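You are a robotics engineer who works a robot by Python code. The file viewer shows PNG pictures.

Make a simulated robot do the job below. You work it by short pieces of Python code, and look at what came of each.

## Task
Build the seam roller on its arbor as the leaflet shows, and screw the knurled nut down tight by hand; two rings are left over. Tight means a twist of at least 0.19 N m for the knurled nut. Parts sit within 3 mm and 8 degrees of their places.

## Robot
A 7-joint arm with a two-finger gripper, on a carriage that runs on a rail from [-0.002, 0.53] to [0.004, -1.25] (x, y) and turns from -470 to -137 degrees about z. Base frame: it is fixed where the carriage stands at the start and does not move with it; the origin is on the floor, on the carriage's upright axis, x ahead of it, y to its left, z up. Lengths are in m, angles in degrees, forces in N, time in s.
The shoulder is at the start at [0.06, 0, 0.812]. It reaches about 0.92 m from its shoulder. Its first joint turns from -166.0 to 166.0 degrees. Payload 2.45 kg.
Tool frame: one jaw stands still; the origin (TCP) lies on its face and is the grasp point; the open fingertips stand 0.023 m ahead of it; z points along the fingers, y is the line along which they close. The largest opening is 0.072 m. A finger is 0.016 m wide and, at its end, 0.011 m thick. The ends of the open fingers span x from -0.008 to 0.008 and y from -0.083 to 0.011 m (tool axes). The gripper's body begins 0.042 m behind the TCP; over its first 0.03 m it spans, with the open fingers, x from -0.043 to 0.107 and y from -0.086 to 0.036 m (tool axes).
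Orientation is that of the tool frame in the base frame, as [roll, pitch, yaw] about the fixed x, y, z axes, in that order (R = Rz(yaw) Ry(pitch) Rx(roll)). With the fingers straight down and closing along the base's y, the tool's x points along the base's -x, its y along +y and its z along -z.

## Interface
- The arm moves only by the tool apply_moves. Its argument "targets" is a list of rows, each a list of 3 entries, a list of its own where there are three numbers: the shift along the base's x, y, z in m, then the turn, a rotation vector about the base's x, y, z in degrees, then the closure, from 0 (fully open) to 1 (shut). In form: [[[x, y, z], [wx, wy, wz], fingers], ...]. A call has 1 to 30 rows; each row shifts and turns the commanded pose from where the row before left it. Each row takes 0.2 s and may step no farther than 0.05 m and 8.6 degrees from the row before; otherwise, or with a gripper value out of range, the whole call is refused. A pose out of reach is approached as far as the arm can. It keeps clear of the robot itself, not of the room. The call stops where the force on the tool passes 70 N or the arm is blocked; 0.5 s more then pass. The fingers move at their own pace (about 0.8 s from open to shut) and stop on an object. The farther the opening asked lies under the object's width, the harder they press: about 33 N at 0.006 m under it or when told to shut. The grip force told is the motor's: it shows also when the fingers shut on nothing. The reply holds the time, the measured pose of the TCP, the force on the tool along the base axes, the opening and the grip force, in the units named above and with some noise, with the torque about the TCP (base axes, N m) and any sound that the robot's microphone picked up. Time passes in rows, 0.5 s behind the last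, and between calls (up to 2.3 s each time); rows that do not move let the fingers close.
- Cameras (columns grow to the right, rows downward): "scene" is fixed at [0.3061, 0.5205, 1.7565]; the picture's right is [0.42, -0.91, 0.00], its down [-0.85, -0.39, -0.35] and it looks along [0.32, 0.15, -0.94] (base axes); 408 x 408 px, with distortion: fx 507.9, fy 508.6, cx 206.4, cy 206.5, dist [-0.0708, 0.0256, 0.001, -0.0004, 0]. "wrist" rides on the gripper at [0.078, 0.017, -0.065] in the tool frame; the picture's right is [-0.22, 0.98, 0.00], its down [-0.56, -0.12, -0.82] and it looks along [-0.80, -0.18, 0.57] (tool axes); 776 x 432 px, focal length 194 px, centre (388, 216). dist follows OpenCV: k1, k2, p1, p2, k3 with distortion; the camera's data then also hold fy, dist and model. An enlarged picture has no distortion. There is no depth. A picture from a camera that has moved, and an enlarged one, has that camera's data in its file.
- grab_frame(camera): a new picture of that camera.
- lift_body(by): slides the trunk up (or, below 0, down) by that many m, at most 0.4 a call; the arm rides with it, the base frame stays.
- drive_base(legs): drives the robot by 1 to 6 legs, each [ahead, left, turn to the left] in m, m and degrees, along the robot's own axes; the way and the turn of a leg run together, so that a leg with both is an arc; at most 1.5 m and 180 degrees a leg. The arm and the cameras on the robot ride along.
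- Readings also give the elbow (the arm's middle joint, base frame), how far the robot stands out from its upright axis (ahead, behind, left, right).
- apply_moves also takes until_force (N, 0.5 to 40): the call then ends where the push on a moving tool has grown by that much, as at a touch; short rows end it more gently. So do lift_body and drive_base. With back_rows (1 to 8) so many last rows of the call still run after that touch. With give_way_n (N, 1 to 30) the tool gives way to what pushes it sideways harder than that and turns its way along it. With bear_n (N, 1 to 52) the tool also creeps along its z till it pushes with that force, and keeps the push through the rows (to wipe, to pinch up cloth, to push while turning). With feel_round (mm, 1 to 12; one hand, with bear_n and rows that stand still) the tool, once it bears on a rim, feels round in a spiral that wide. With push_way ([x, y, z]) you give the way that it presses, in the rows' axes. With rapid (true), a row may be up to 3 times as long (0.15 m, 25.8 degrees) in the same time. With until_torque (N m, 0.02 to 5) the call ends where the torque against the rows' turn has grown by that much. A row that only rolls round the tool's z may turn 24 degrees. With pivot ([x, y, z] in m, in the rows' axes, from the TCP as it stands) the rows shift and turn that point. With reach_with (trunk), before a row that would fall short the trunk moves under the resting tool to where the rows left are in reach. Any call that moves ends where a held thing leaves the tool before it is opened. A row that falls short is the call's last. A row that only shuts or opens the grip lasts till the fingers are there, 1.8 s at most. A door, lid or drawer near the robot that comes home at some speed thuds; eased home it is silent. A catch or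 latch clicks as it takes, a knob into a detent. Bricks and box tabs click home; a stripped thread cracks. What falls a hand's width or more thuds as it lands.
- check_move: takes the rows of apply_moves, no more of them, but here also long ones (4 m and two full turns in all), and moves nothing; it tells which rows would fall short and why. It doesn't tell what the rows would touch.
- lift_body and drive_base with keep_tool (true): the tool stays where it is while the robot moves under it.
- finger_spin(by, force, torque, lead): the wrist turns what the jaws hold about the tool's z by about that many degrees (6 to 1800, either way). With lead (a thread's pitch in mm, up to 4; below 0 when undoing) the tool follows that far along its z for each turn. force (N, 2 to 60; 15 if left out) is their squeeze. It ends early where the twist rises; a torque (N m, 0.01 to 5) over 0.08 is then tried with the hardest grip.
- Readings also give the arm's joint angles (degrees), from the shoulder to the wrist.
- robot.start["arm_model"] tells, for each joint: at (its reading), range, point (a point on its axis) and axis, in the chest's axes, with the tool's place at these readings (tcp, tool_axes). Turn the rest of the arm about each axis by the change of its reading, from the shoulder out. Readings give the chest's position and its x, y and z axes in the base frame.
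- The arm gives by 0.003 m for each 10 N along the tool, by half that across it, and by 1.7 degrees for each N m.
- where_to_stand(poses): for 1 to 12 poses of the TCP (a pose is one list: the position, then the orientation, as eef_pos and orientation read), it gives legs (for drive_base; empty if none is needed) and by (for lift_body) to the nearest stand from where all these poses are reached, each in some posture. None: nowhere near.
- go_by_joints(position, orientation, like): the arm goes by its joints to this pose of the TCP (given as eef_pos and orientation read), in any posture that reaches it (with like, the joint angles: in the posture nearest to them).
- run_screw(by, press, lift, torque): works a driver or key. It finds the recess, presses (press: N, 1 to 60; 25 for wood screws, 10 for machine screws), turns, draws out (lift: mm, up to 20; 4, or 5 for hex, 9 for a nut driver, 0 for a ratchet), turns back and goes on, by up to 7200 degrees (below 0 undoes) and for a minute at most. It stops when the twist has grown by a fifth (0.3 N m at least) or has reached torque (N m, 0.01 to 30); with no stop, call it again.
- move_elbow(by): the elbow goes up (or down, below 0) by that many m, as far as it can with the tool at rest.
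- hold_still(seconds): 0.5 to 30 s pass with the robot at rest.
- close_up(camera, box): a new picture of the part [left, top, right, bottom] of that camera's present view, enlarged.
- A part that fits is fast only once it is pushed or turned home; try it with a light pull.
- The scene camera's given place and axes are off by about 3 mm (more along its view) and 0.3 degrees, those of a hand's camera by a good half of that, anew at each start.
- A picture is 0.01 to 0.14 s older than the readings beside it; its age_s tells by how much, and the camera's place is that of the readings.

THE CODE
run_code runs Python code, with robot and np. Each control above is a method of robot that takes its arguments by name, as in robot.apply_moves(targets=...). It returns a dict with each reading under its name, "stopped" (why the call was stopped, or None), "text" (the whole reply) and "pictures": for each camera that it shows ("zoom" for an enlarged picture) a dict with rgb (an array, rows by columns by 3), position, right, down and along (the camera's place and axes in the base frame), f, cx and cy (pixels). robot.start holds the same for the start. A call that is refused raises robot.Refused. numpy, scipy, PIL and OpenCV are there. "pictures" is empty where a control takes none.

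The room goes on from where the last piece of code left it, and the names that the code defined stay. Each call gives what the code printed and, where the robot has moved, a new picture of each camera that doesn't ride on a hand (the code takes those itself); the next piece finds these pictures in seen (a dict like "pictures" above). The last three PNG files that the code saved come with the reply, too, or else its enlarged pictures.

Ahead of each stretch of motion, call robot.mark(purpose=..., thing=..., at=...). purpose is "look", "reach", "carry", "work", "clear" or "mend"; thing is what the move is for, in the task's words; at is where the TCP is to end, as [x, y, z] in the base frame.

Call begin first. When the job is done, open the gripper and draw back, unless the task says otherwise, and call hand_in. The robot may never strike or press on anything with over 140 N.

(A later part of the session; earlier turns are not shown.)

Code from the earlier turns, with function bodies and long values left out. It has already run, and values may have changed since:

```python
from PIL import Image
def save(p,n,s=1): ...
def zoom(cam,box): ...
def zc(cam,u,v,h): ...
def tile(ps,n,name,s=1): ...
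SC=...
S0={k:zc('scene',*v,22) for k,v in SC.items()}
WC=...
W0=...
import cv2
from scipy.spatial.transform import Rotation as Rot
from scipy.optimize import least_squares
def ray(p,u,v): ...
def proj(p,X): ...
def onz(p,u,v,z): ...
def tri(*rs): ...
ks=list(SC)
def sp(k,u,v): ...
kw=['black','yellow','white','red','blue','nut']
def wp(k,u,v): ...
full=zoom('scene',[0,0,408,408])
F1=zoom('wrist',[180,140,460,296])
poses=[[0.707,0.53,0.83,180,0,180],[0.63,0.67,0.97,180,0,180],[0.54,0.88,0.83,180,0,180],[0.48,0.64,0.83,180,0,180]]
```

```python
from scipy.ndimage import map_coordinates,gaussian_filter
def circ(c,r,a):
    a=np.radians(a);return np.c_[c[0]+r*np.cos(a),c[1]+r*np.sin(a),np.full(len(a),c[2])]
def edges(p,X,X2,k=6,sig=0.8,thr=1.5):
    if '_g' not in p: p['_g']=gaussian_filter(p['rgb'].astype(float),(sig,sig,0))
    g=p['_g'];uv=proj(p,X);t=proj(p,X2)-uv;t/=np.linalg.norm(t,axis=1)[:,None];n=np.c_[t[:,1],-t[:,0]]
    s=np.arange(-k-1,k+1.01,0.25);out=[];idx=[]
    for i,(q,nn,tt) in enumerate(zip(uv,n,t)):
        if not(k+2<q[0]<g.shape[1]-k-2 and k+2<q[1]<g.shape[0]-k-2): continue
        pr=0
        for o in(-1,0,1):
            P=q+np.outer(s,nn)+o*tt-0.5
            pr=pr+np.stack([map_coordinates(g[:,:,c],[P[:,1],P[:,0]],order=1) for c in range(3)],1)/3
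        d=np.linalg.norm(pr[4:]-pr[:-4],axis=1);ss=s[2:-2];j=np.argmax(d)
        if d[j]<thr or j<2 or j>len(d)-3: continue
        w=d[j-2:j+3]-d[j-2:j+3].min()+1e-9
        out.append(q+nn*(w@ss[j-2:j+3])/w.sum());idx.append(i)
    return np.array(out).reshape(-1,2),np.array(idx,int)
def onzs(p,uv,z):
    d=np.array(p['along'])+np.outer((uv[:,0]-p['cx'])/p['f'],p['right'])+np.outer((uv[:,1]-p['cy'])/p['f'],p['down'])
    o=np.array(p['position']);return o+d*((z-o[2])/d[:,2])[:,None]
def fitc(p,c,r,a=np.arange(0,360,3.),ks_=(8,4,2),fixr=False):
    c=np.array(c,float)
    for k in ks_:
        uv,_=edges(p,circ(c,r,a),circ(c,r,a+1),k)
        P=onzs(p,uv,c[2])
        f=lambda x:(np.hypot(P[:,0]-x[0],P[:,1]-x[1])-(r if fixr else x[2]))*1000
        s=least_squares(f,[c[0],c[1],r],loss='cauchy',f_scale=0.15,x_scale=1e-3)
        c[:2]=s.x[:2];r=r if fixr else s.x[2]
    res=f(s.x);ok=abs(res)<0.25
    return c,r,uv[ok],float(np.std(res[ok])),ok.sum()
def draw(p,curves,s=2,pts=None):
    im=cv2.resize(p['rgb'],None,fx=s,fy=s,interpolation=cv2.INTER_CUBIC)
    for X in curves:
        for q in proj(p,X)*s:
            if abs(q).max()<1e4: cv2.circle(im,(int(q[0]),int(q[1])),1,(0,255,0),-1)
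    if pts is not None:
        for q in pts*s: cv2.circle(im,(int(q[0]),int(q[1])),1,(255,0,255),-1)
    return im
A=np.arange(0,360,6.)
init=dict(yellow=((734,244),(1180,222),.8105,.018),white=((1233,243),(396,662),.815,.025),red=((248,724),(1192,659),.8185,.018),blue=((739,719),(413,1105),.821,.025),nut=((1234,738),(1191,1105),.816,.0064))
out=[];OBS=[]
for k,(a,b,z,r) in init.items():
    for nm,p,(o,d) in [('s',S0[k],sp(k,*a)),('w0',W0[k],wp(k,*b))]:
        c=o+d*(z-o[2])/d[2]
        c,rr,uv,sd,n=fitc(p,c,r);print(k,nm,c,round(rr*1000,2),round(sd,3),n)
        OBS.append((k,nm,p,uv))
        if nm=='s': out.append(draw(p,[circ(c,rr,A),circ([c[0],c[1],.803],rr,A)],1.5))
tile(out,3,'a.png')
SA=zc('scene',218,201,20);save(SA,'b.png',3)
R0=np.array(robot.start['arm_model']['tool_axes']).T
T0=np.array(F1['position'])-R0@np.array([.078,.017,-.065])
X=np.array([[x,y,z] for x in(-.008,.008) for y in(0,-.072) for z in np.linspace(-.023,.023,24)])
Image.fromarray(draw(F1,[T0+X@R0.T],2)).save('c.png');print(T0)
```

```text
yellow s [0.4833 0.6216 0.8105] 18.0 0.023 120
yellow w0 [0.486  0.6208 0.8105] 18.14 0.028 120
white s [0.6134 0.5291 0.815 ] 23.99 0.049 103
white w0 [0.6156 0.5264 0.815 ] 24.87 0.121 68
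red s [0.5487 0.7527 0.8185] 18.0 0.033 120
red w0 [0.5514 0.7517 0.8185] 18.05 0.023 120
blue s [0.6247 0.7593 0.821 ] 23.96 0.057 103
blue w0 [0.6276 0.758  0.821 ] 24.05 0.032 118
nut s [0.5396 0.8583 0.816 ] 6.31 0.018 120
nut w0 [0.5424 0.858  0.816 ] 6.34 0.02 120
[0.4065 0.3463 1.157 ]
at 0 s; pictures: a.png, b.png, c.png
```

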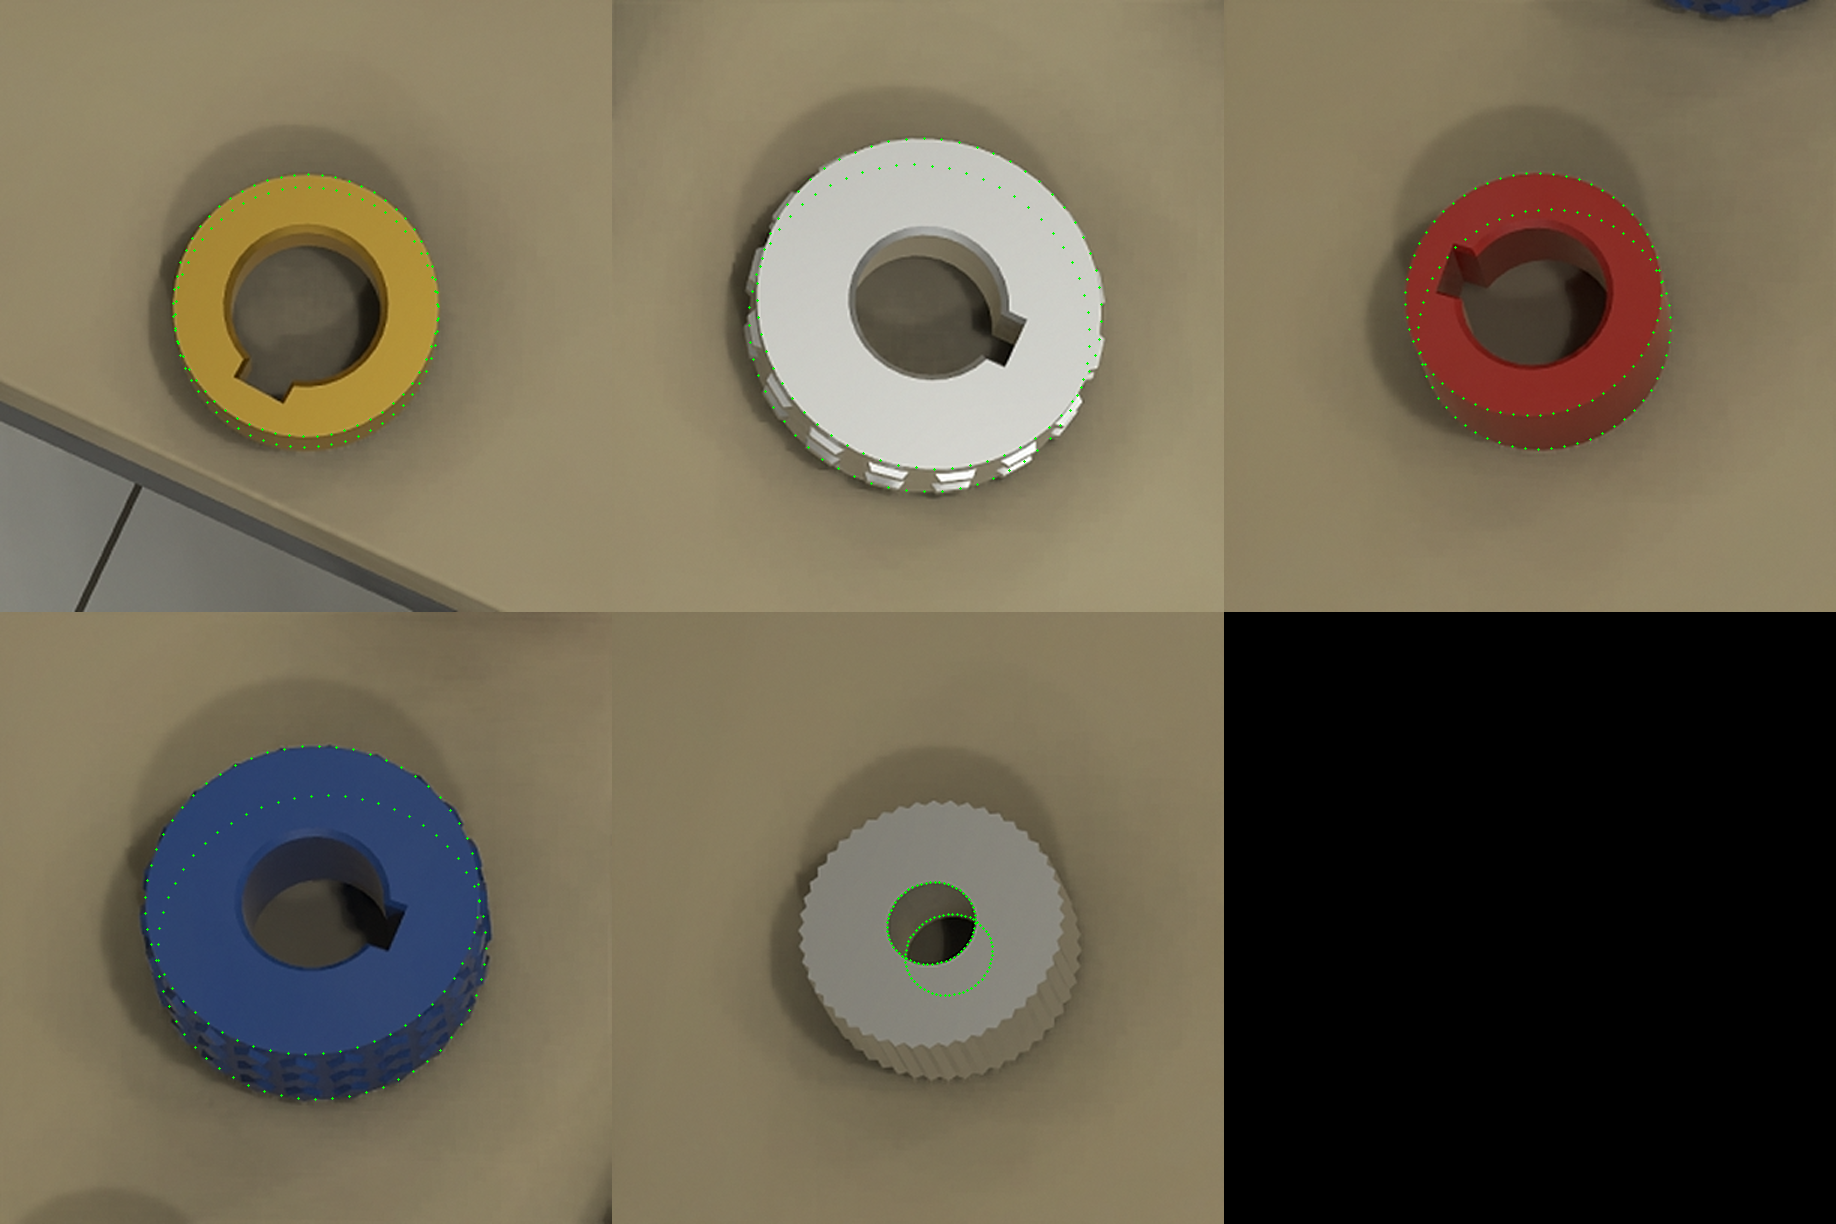

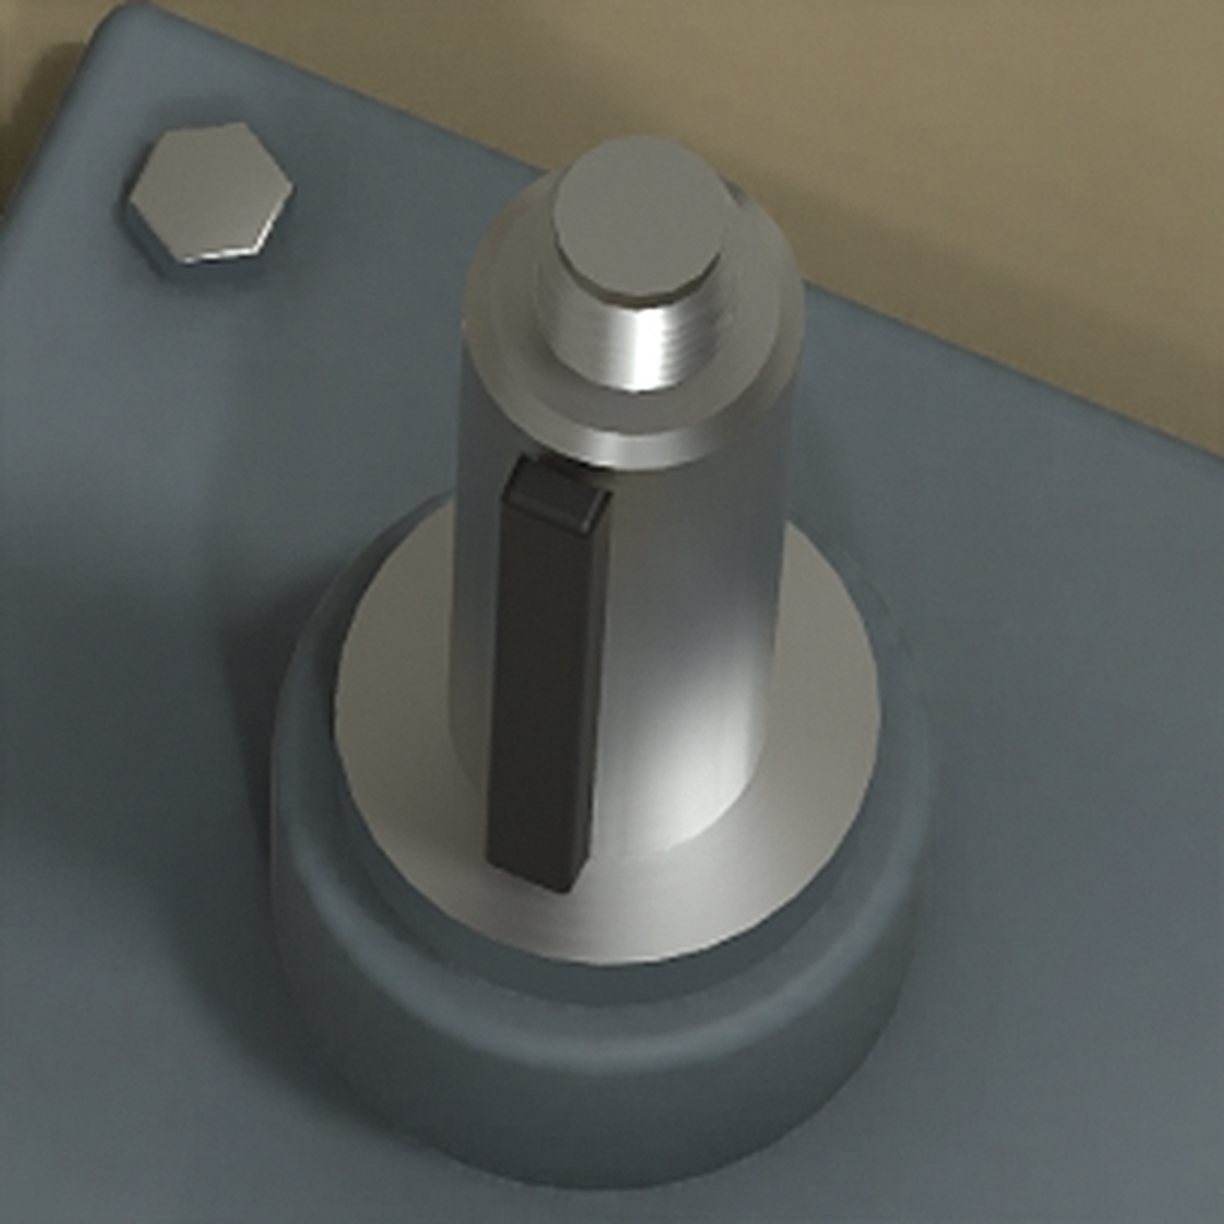

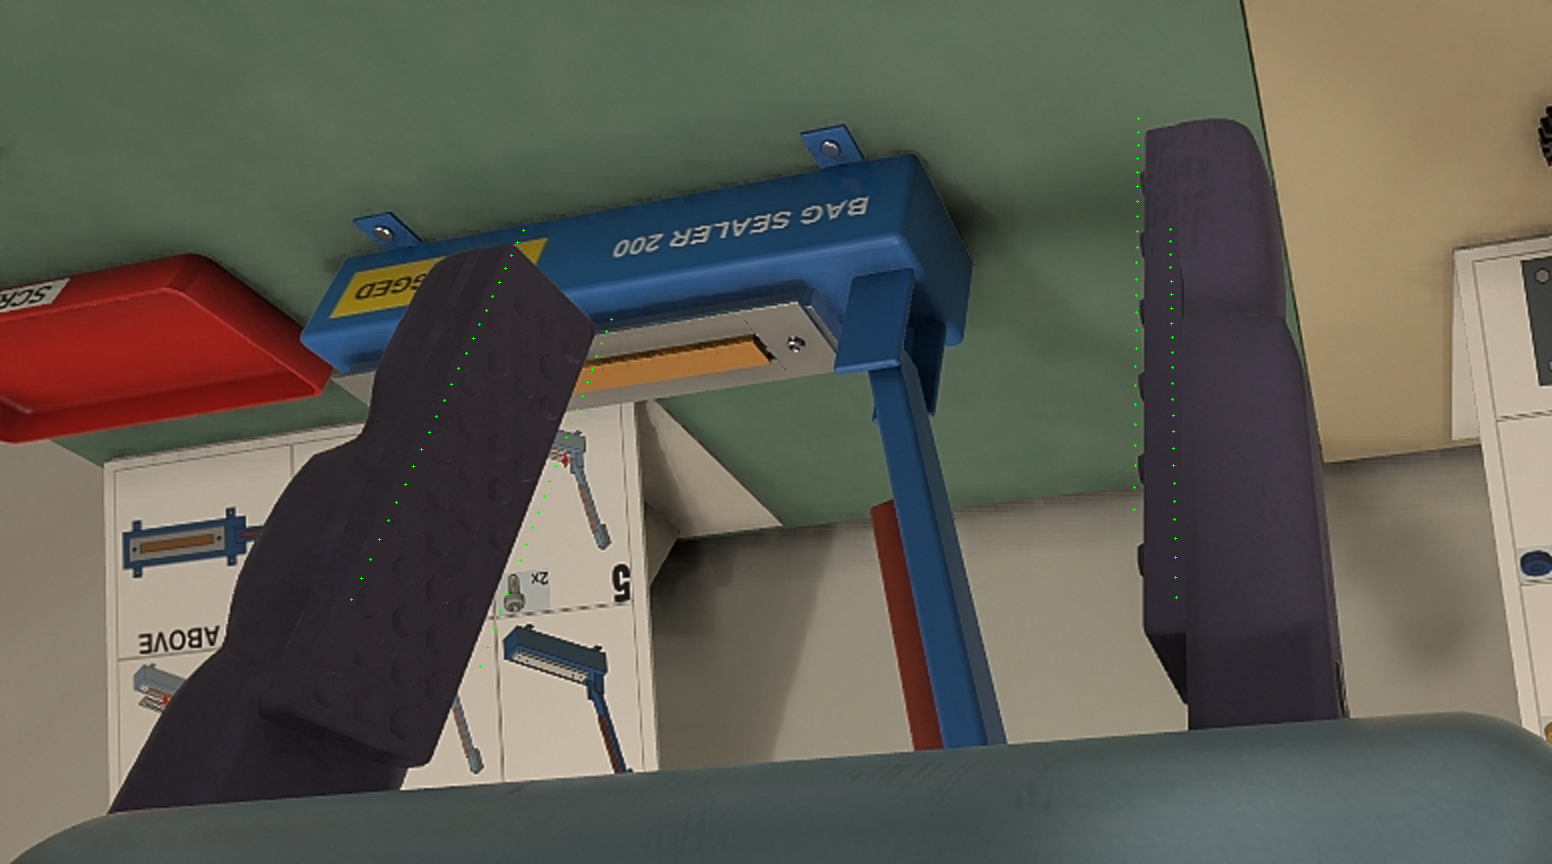

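```python
tip=onz(SA,641/3,213/3,.9294);c,r,uv,sd,n=fitc(SA,tip,.005,ks_=(3,2));print('tip',c,r,sd,n);tip=c
def zon_axis(p,u,v,xy):
    o,d=ray(p,u,v);t=(np.array(xy)-o[:2])@d[:2]/(d[:2]@d[:2]);return o+t*d
col=zon_axis(SA,607/3,714/3,tip[:2]);c,r,uv,sd,n=fitc(SA,col,.017,a=np.arange(70,330,3.));print('collar',c,r,sd,n,zon_axis(SA,*proj(SA,c)[0],tip[:2]));col=c
sh=zon_axis(SA,634/3,315/3,tip[:2]);c,r,uv,sd,n=fitc(SA,sh,.010,a=np.arange(70,330,3.),ks_=(3,2));print('shaft',c,r,sd,n,zon_axis(SA,*proj(SA,c)[0],tip[:2]))
k1,k2=onz(SA,485/3,862/3,col[2]),onz(SA,571/3,897/3,col[2]);m=(k1+k2)/2-col
print('key w',np.linalg.norm(k1-k2),'r',np.linalg.norm(m),'dir',np.degrees(np.arctan2(m[1],m[0])))
SP=zc('scene',217,208,36)
B=[onz(SP,u/1.5-408,v/1.5,.818) for u,v in[(815,130),(1143,269),(1033,508),(699,362)]];print(np.array(B),np.mean(B,0))
for i in range(4): d=B[(i+1)%4]-B[i];print(np.degrees(np.arctan2(d[1],d[0])),np.linalg.norm(d))
def s_on(k,u,v,z):
    o,d=sp(k,u,v);return o+d*(z-o[2])/d[2]
cb,rb,uv,sd,n=fitc(S0['black'],s_on('black',252,239,.8145),.0113);print('black',cb,rb,sd,n)
CS=dict(black=cb,yellow=[0.4833,0.6216,0.8105],white=[0.6134,0.5291,0.815],red=[0.5487,0.7527,0.8185],blue=[0.6247,0.7593,0.821])
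for k,a,b in [('black',(199,188),(236,170)),('yellow',(677,301),(717,322)),('white',(1310,257),(1293,294)),('red',(186,684),(169,723)),('blue',(815,725),(801,761))]:
    c=np.array(CS[k]);a=s_on(k,*a,c[2]);b=s_on(k,*b,c[2]);m=(a+b)/2-c
    print(k,np.linalg.norm(a-b),np.linalg.norm(m),np.degrees(np.arctan2(m[1],m[0])))
def ortho(p,c,h=.032,res=1e-4):
    g=np.arange(-h,h,res)+res/2;Y,X=np.meshgrid(-g,-g)
    uv=proj(p,np.c_[c[0]+X.ravel(),c[1]+Y.ravel(),np.full(X.size,c[2])]).reshape(len(g),len(g),2).astype(np.float32)-.5
    return cv2.remap(p['rgb'],uv[...,0],uv[...,1],cv2.INTER_CUBIC)
Image.fromarray((255*(ortho(S0['black'],cb)/255.)**.6).astype(np.uint8)).save('a.png')
AM=robot.start['arm_model']
def fk(q,pts=False):
    R=np.eye(3);t=np.zeros(3);P=[]
    for i in range(7):
        p=np.array(AM['point'][i]);a=np.array(AM['axis'][i]);a=a/np.linalg.norm(a)
        P.append(R@p+t)
        Ri=Rot.from_rotvec(a*np.radians(q[i]-AM['at'][i])).as_matrix()
        t=t+R@(p-Ri@p);R=R@Ri
    o=R@np.array(AM['tcp'])+t,R@R0
    return o+(np.array(P),) if pts else o
RD=np.diag([-1.,1,-1])
def Ryaw(psi): return Rot.from_euler('z',psi,degrees=True).as_matrix()@RD
def ik(pos,psi,chest,q0):
    def f(q):
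        p,R=fk(q);return np.r_[(p+chest-pos)*1000,Rot.from_matrix(R@Ryaw(psi).T).as_rotvec(degrees=True)*3,q[2]*.01]
    s=least_squares(f,q0);return s.x,s.cost
for ch in([0,.5,1.0127],):
  for pos in([.407,.347,1.155],[.707,.53,.83],[.63,.67,.97],[.63,.67,.88],[.54,.88,.83],[.48,.64,.83]):
    q,c=ik(np.array(pos),0,np.array(ch),np.array([0,30,0,70,-45,100,-45.]));print(pos,q.round(0),round(c,3),fk(q,True)[2][3]+ch)
```

```text
tip [0.6273 0.644  0.9294] 0.004976380060025567 0.06003958126208093 111
collar [0.6276 0.6443 0.8481] 0.016999911568408067 0.03559438475896348 87 [0.6273 0.6441 0.8492]
shaft [0.6276 0.6441 0.9142] 0.00999859021507111 0.04463137849083721 84 [0.6273 0.644  0.9149]
key w 0.005824458554446077 r 0.012487362747275634 dir -179.2098803085907
[[0.6603 0.6868 0.818 ]
 [0.6604 0.6028 0.818 ]
 [0.5964 0.6025 0.818 ]
 [0.5964 0.6868 0.818 ]] [0.6284 0.6447 0.818 ]
-89.91419215530352 0.08403859769443456
-179.78783171079547 0.06406809237646084
89.94457541677406 0.08429989691208811
-0.021629978605248287 0.06386025225992757
black [0.7079 0.5028 0.8145] 0.01084656839238883 0.11565211733838413 94
black 0.007723056324000958 0.013396837931609461 51.34570194227334
yellow 0.007677943831181769 0.013149908623664447 176.36336907469197
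white 0.007446724297777654 0.013178717965789625 -92.42618727281219
red 0.0077361003096206565 0.013153212672245148 97.2577924247751
blue 0.007355325151778536 0.013186700714905793 -85.58927872672956
[0.407, 0.347, 1.155] [ 24.   3.  -0. 107. -24.  82. -47.] 0.0 [0.1172 0.4748 1.4156]
[0.707, 0.53, 0.83] [ -3.  60.   0.  69. -16.  60. -14.] 0.0 [0.4298 0.5171 1.1834]
[0.63, 0.67, 0.97] [-17.  42.  -0.  80. -19.  68.  -2.] 0.0 [0.3466 0.5855 1.2897]
[0.63, 0.67, 0.88] [-17.  49.   0.  84. -15.  55.   2.] 0.0 [0.3761 0.5943 1.2522]
[0.54, 0.88, 0.83] [-38.  55.  -0.  80. -14.  53.  24.] 0.0 [0.3385 0.7204 1.2128]
[0.48, 0.64, 0.83] [-18.  40.   0. 119.  -6.  25.  12.] 0.0 [0.3346 0.5915 1.2998]
at 0 s; pictures: a.png
```

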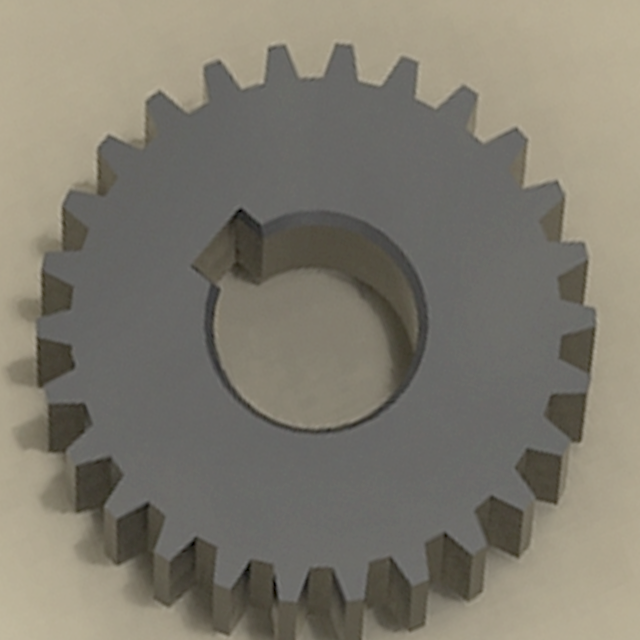

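```python
for y in (0,.1,.2,.3,.4,.5):
    q,c=ik(np.array([.405,.347,1.155]),0,np.array([0,y,.8127]),np.array([-20,20,0,60,-60,140,-45.]));print(y,q.round(0),round(c,3))
for ch in([0,.52,.8127],):
  for pos in([.707,.53,.83],[.707,.53,.97],[.66,.67,.97],[.63,.67,.88],[.65,.78,.83],[.65,.78,.97],[.54,.88,.83],[.48,.64,.83]):
    q,c=ik(np.array(pos),0,np.array(ch),np.array([0,30,0,70,-45,100,-45.]));print(pos,q.round(0),round(c,3),fk(q,True)[2][3]+ch)
print(robot.where_to_stand(poses=[[0.707,0.53,0.83,180,0,180],[0.63,0.67,0.97,180,0,180],[0.54,0.86,0.83,180,0,180]]))
print(robot.where_to_stand(poses=[[0.707,0.53,0.83,180,0,180],[0.63,0.67,0.97,180,0,180]]))
# leaflet's top corner
Wf=robot.grab_frame(camera='wrist')['pictures']['wrist']
print(tri(ray(full,407.5,52),ray(Wf,684/1.5,430/1.5)),tri(ray(full,340,188),ray(Wf,662/1.5,276/1.5)))
```

```text
0 [-45.  27.  -0.  37. -68. 158. -23.] 0.0
0.1 [-36.  13.  -0.  59. -53. 138. -17.] 0.0
0.2 [-23.   5.  -0.  70. -49. 133. -26.] 0.0
0.3 [ -8.   1.   0.  75. -48. 132. -41.] 0.0
0.4 [  9.   1.   0.  74. -48. 132. -57.] 0.0
0.5 [ 24.   5.   0.  69. -49. 134. -73.] 0.0
[0.707, 0.53, 0.83] [ -1.  47.  -0.  58. -26.  89. -25.] 0.0 [0.3842 0.525  1.0598]
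[0.707, 0.53, 0.97] [ -1.  52.  -0.  24. -48. 132. -47.] 0.0 [0.4029 0.5253 1.0331]
[0.66, 0.67, 0.97] [-14.  42.  -0.  45. -38. 115. -24.] 0.0 [0.3488 0.5922 1.0912]
[0.63, 0.67, 0.88] [-15.  36.  -0.  71. -25.  87. -11.] 0.0 [0.3194 0.5882 1.1197]
[0.65, 0.78, 0.83] [-24.  47.   0.  59. -26.  88.  -2.] 0.0 [0.355  0.6499 1.0623]
[0.65, 0.78, 0.97] [-24.  50.   0.  27. -47. 129. -23.] 0.0 [0.3689 0.6561 1.0413]
[0.54, 0.88, 0.83] [-37.  39.   0.  74. -22.  79.  14.] 0.0 [0.2893 0.6919 1.1027]
[0.48, 0.64, 0.83] [-16.  18.   0. 111. -16.  59.   0.] 0.0 [0.2153 0.5644 1.187 ]
{'stopped': None, 'text': 'legs: [[-0.0018, 0.5278, 0.0]]\nby: 0.2', 'legs': [[-0.0018, 0.5278, 0.0]], 'by': 0.2, 'pictures': {}}
{'stopped': None, 'text': 'legs: [[-0.0018, 0.5278, 0.0]]\nby: 0.2', 'legs': [[-0.0018, 0.5278, 0.0]], 'by': 0.2, 'pictures': {}}
(array([0.9333, 0.4335, 1.0681]), [4.09, 4.09]) (array([0.7867, 0.432 , 0.7984]), [1.88, 1.88])
at 0 s; pictures: scene
```

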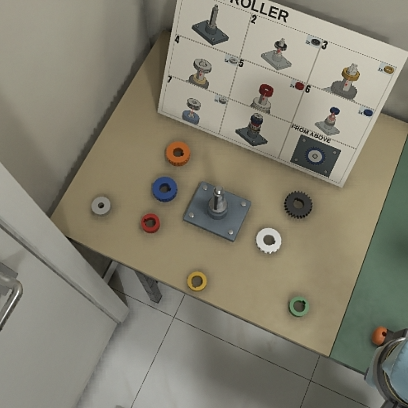

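```python
LOG=[]
def rep(r):
    LOG.append({k:v for k,v in r.items() if k!='pictures'})
    print(r['stopped'],'| t',r['time_s'],'pos',r['eef_pos'],'ori',r['orientation'],'F',r['force'],'M',r['moment'],'open',r['opening'],r['finger_force'],'q',r['joint angles'])
    known=('time_s','eef_pos','orientation','force:','moment:','opening','finger_force','joint angles','elbow','trunk travel','robot x','stands out','chest')
    for l in r['text'].split('\n'):
        if not l.startswith(known): print('   >',l)
    return r
robot.mark(purpose='reach',thing='black gear ring',at=[0.4066,0.347,1.1545])
r=rep(robot.drive_base(legs=[[-0.0018,0.51,0]],keep_tool=True));print(r['text'])
W1=robot.grab_frame(camera='wrist')['pictures']['wrist'];print({k:v for k,v in W1.items() if k!='rgb'})
print(robot.check_move(targets=[[[.30,.17,-.27],[0,0,-48],0],[[0,0,-.06],[0,0,0],0],[[0,0,.14],[0,0,60],0],[[-.1,.12,0],[0,0,70],0],[[0,0,-.09],[0,0,0],0]])['text'])
```

```text
None | t 10.7 pos [0.4045, 0.3461, 1.1543] ori [179.8, 0.0, 179.9] F [0.4, -0.3, -0.8] M [0.01, 0.0, 0.01] open 0.0719 0.0 q [4.0, 6.9, -25.4, 67.7, -46.9, 134.5, -78.4]
time_s: 10.7
eef_pos: [0.4045, 0.3461, 1.1543]
orientation: [179.8, 0.0, 179.9]
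force: [0.4, -0.3, -0.8]
moment: [0.01, 0.0, 0.01]
opening: 0.0719
finger_force: 0.0
joint angles: [4.0, 6.9, -25.4, 67.7, -46.9, 134.5, -78.4]
elbow: [0.1402, 0.4874, 1.2099]
trunk travel left (down, up): [-0.295, 0.295]
robot x, y, heading: [0.0013, 0.5087, -0.0]
stands out: [0.464, 0.228, 0.266, 1.971]
chest position: [-0.0015, 0.5098, 0.8129]
chest axes: [[1.0, -0.003, 0.0001], [0.003, 1.0, -0.0001], [-0.0001, 0.0001, 1.0]]
{'position': array([0.3271, 0.364 , 1.2207]), 'right': array([0.221 , 0.9752, 0.0003]), 'down': array([ 0.5587, -0.1269,  0.8196]), 'along': array([ 0.7993, -0.181 , -0.5729]), 'f': 193.5, 'cx': 388.0, 'cy': 216.0, 'age_s': 0.121}
every row is in reach
at 11 s; pictures: scene
```

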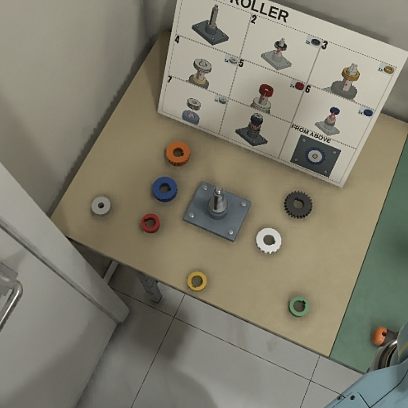

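```python
def wz(W,c,rad):
    uv=proj(W,circ(c,rad,A));lo=uv.min(0);hi=uv.max(0);m=(lo+hi)/2
    h=max((hi[0]-lo[0])/2,(hi[1]-lo[1])/2*776/432,45);hv=h*432/776
    if not(0<m[0]<776 and 0<m[1]<432): return None
    m[0]=np.clip(m[0],h,776-h);m[1]=np.clip(m[1],hv,432-hv)
    return zoom('wrist',[m[0]-h,m[1]-hv,m[0]+h,m[1]+hv])
E=dict(yellow=([0.486,0.6208,0.8105],.018),white=([0.6156,0.5264,0.815],.024),red=([0.5514,0.7517,0.8185],.018),blue=([0.6276,0.758,0.821],.024),nut=([0.5424,0.858,0.816],.0063))
W1z={}
for k,(c,r) in E.items():
    p=W1z[k]=wz(W1,c,.028)
    for pp in(W0[k],p):
        cc,rr,uv,sd,n=fitc(pp,c,r,ks_=(12,8,4,2),fixr=True);cc,rr,uv,sd,n=fitc(pp,cc,r,ks_=(2,2));print(k,cc,round(rr*1000,2),round(sd,3),n)
L=LOG[-1];p,R=fk(L['joint angles']);C=np.array(L['chest axes']).T;print(C@p+L['chest position']);print((C@R).T)
for W,Rr in((Wf,R0),(W1,C@R)):
    print(np.array([W['right'],W['down'],W['along']])@Rr)
print(repr(W1['position'].tolist()),W1['right'].tolist())
```

```text
yellow [0.486  0.6208 0.8105] 18.14 0.028 120
yellow [0.4835 0.6201 0.8105] 18.05 0.026 120
white [0.6165 0.5268 0.815 ] 24.07 0.032 114
white [0.6137 0.5267 0.815 ] 23.97 0.039 114
red [0.5514 0.7517 0.8185] 18.05 0.023 120
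red [0.5484 0.7501 0.8185] 17.94 0.036 119
blue [0.6276 0.758  0.821 ] 24.05 0.031 118
blue [0.6242 0.7564 0.821 ] 23.91 0.048 117
nut [0.5424 0.858  0.816 ] 6.34 0.02 120
nut [0.5392 0.8555 0.816 ] 6.29 0.02 120
[0.4057 0.3452 1.1565]
[[-1.      0.003  -0.0013]
 [ 0.003   1.      0.0003]
 [ 0.0013  0.0003 -1.    ]]
[[-0.2179  0.9759 -0.0014]
 [-0.5591 -0.126  -0.8195]
 [-0.7999 -0.1778  0.5731]]
[[-0.2181  0.9759  0.0003]
 [-0.5602 -0.125  -0.8189]
 [-0.7991 -0.1788  0.5739]]
[0.3271, 0.364, 1.2207] [0.221, 0.9752, 0.0003]
at 11 s; pictures: 052_zoom.png, 053_zoom.png, 054_zoom.png
```

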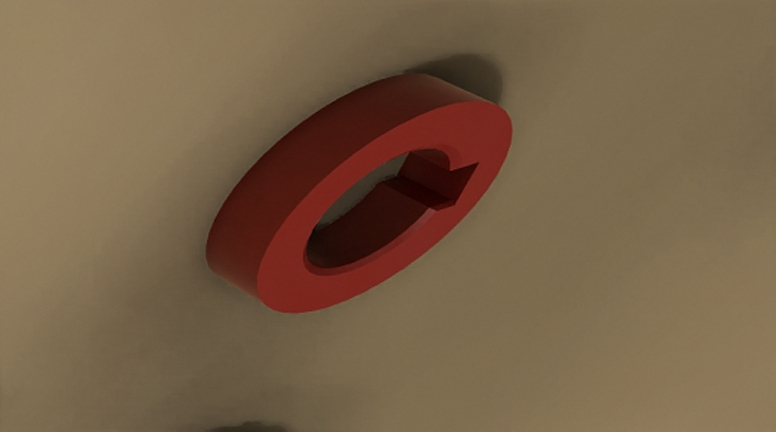

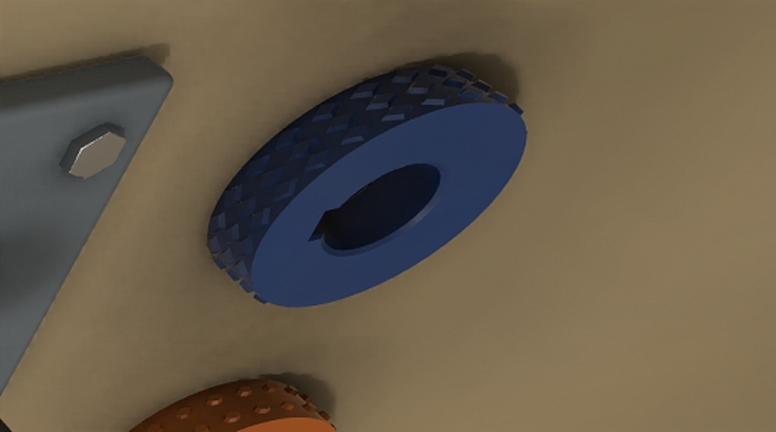

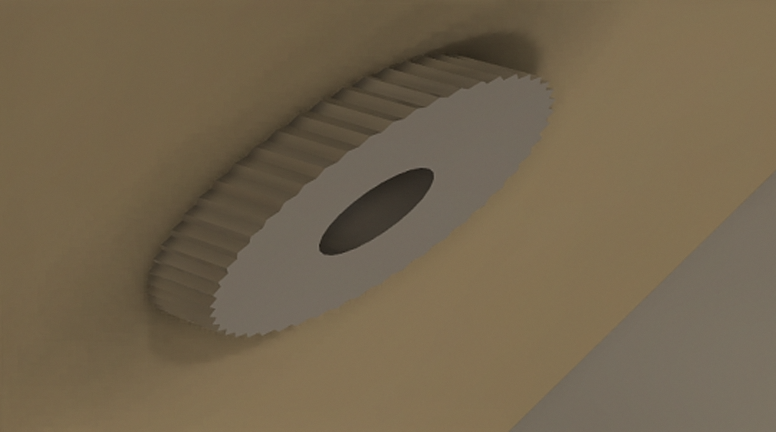

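```python
CMD=dict(p=np.array([0.405,0.346,1.155]),psi=-0.1,g=0.0)
def u2(a): return np.array([np.cos(np.radians(a)),np.sin(np.radians(a)),0])
def clo(w): return float(np.clip(1-w/0.072,0,1))
def plan(ctrl,psi=None,g=None,v=0.04,w=8.0,nmin=2,rot=(0,1),gs=(0,1),tilt=(0,0)):
    from scipy.interpolate import BSpline
    P=np.array([CMD['p']]+[np.array(c,float) for c in ctrl]);k=min(2,len(P)-1)
    kn=np.r_[[0]*k,np.linspace(0,1,len(P)-k+1),[1]*k];Q=BSpline(kn,P,k)(np.linspace(0,1,600))
    s=np.r_[0,np.cumsum(np.linalg.norm(np.diff(Q,axis=0),axis=1)+1e-12)];s/=s[-1]
    psi=CMD['psi'] if psi is None else psi;g=CMD['g'] if g is None else g
    def ease(t,a=.3):
        t=np.clip(t,0,1);m=1/(1-a)
        return np.where(t<a,m*t*t/2/a,np.where(t>1-a,1-m*(1-t)**2/2/a,m*(t-a/2)))
    for n in range(nmin,31):
        t=np.linspace(0,1,n+1);e=ease(t)
        X=np.stack([np.interp(e,s,Q[:,i]) for i in range(3)],1)
        er=ease((t-rot[0])/(rot[1]-rot[0]),.2);Y=CMD['psi']+(psi-CMD['psi'])*er
        if np.linalg.norm(np.diff(X,axis=0),axis=1).max()<=v and abs(np.diff(Y)).max()<=w: break
    G=CMD['g']+(g-CMD['g'])*np.clip((t-gs[0])/(gs[1]-gs[0]),0,1)
    rows=[[(X[i+1]-X[i]).tolist(),[float(tilt[0]*(er[i+1]-er[i])),float(tilt[1]*(er[i+1]-er[i])),float(Y[i+1]-Y[i])],float(G[i+1])] for i in range(n)]
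    return rows,X,Y,G
def go(ctrl,psi=None,g=None,kw={},**k):
    rows,X,Y,G=plan(ctrl,psi,g,**k)
    ck=robot.check_move(targets=rows)['text']
    if 'every row is in reach' not in ck: print(ck);raise RuntimeError('reach')
    r=rep(robot.apply_moves(targets=rows,**kw))
    CMD.update(p=X[-1].copy(),psi=Y[-1],g=G[-1])
    if r['stopped']: CMD['p']=np.array(r['eef_pos']);print('STOPPED')
    return r
tg=np.array([.708,.502,.875])+.0298*u2(-47.7+90)
robot.mark(purpose='reach',thing='black gear ring',at=[tg[0],tg[1],.828])
r=go([tg+[-.02,-.01,.12],tg],psi=-47.7,v=.045)
W=robot.grab_frame(camera='wrist')['pictures']['wrist'];save(W,'a.png',2)
save(zoom('scene',[150,80,408,338]),'b.png',2);print(CMD,list(r['pictures']))
```

```text
None | t 14.1 pos [0.7311, 0.5208, 0.8746] ori [179.9, -0.1, 132.2] F [-0.3, 0.0, 0.1] M [0.0, 0.02, 0.03] open 0.0719 0.2 q [-8.5, 54.4, -24.7, 38.1, -15.3, 109.6, 5.8]
   > joints allow a turn about the tool's z of: [220.0, -190.0]
{'p': array([0.73  , 0.5221, 0.875 ]), 'psi': np.float64(-47.7), 'g': np.float64(0.0)} []
at 14 s; pictures: scene, a.png, b.png
```

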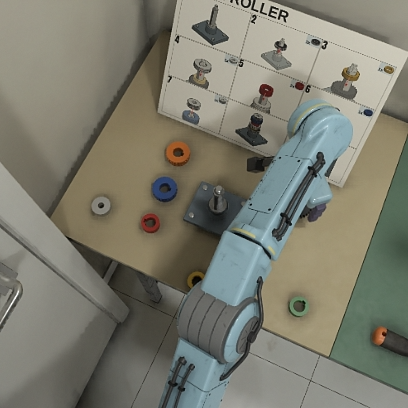

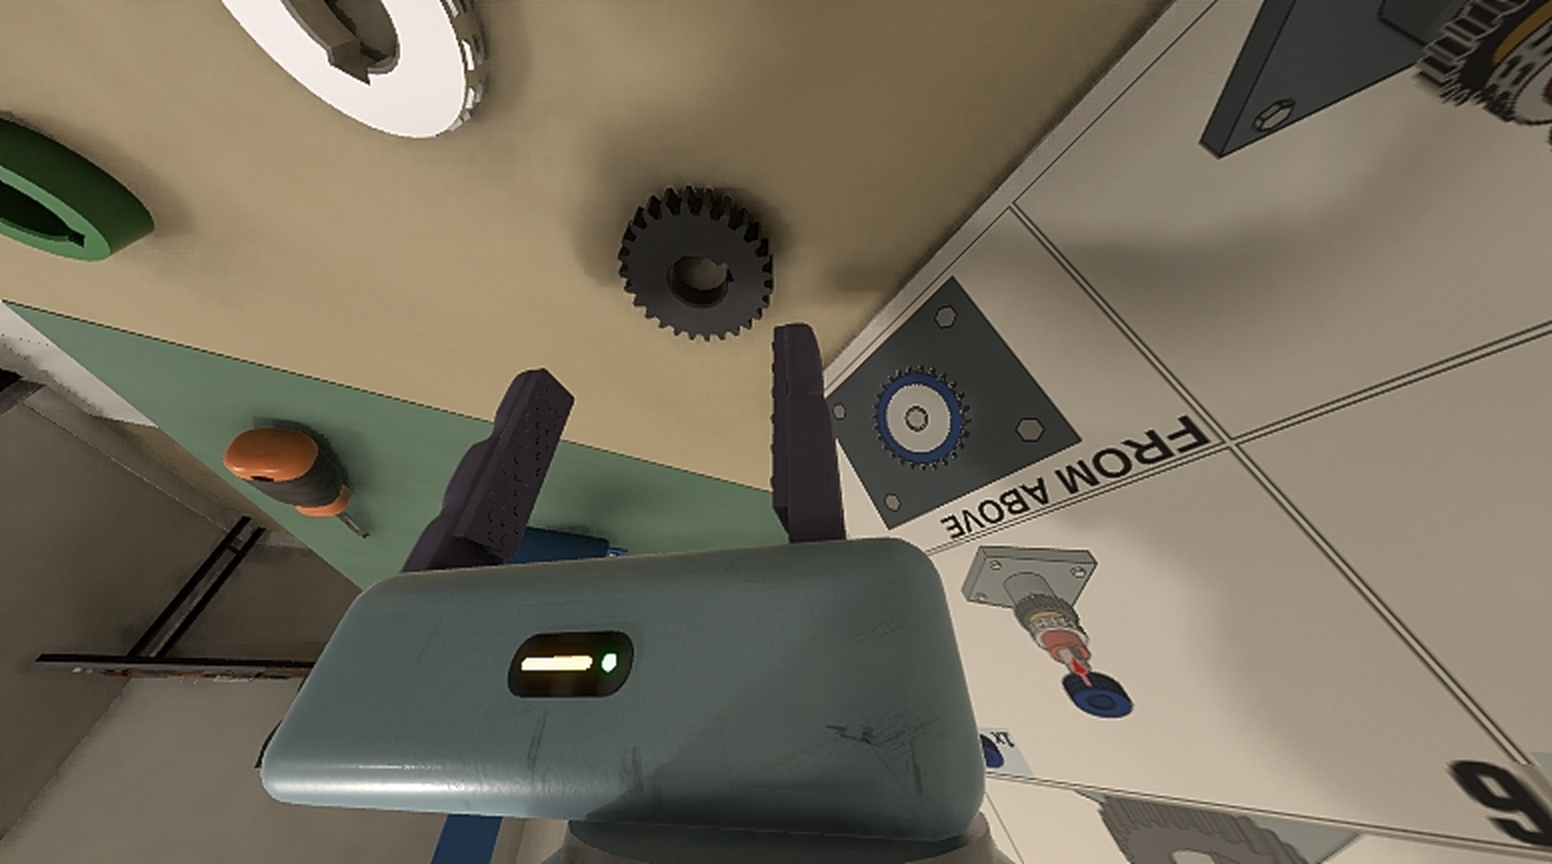

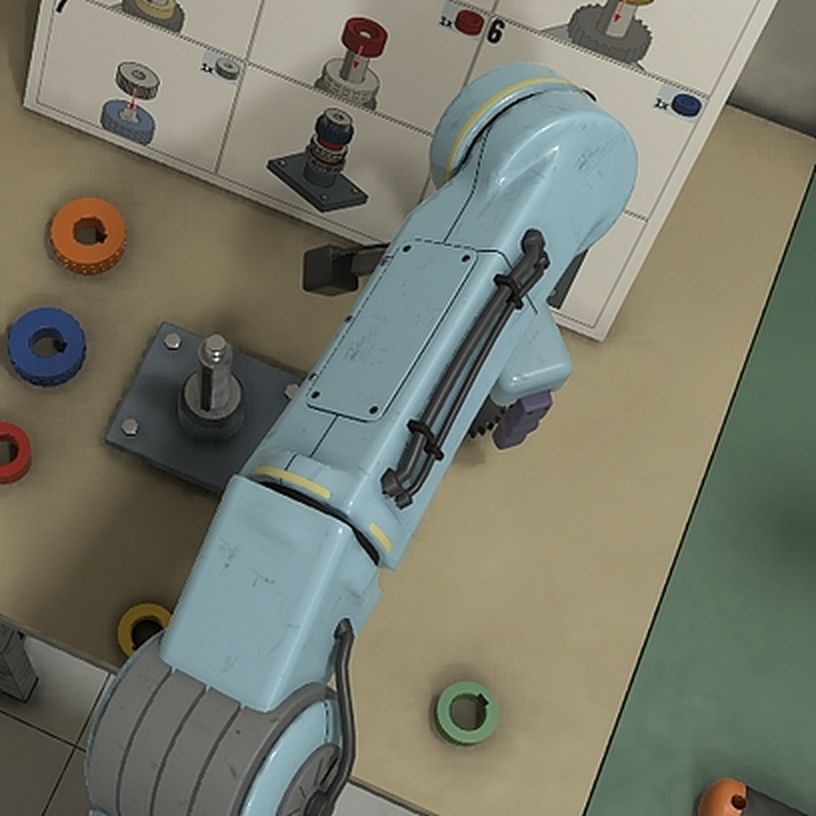

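```python
az,el=np.radians(12.6),np.radians(35)
MAX=np.array([[-np.sin(az),np.cos(az),0],[-np.sin(el)*np.cos(az),-np.sin(el)*np.sin(az),-np.cos(el)],[-np.cos(el)*np.cos(az),-np.cos(el)*np.sin(az),np.sin(el)]])
MP0=np.array([.0781,.01745,-.065]);MP=MP0.copy()
def repose(p,pos,ax):
    q=dict(p);q.update(position=np.array(pos),right=ax[0],down=ax[1],along=ax[2]);return q
def axes(p): return np.array([p['right'],p['down'],p['along']])
def gam(im,g=.6): return (255*(im/255.)**g).astype(np.uint8)
G1=wz(W,[.708,.502,.812],.033)
Fa=zoom('wrist',[330,150,450,216.8]);Fb=zoom('wrist',[205,172,325,238.8]);Fc=zoom('wrist',[330,215,450,281.8]);Fd=zoom('wrist',[190,225,310,291.8])
tile([gam(p['rgb']) for p in (Fb,Fa,Fd,Fc)],2,'a.png')
Image.fromarray(gam(draw(G1,[circ([.708,.502,.8145],.028,A),circ([.708,.502,.8145],.0112,A)],2))).save('b.png')
W2=W;print(W['position']-axes(W).T@MAX@MP0, (axes(W).T@MAX).T)
```

```text
[0.7312 0.5206 0.8765] [[-0.6714  0.7411  0.0012]
 [ 0.7411  0.6714  0.0038]
 [ 0.0021  0.0035 -1.    ]]
at 14 s; pictures: a.png, b.png
```

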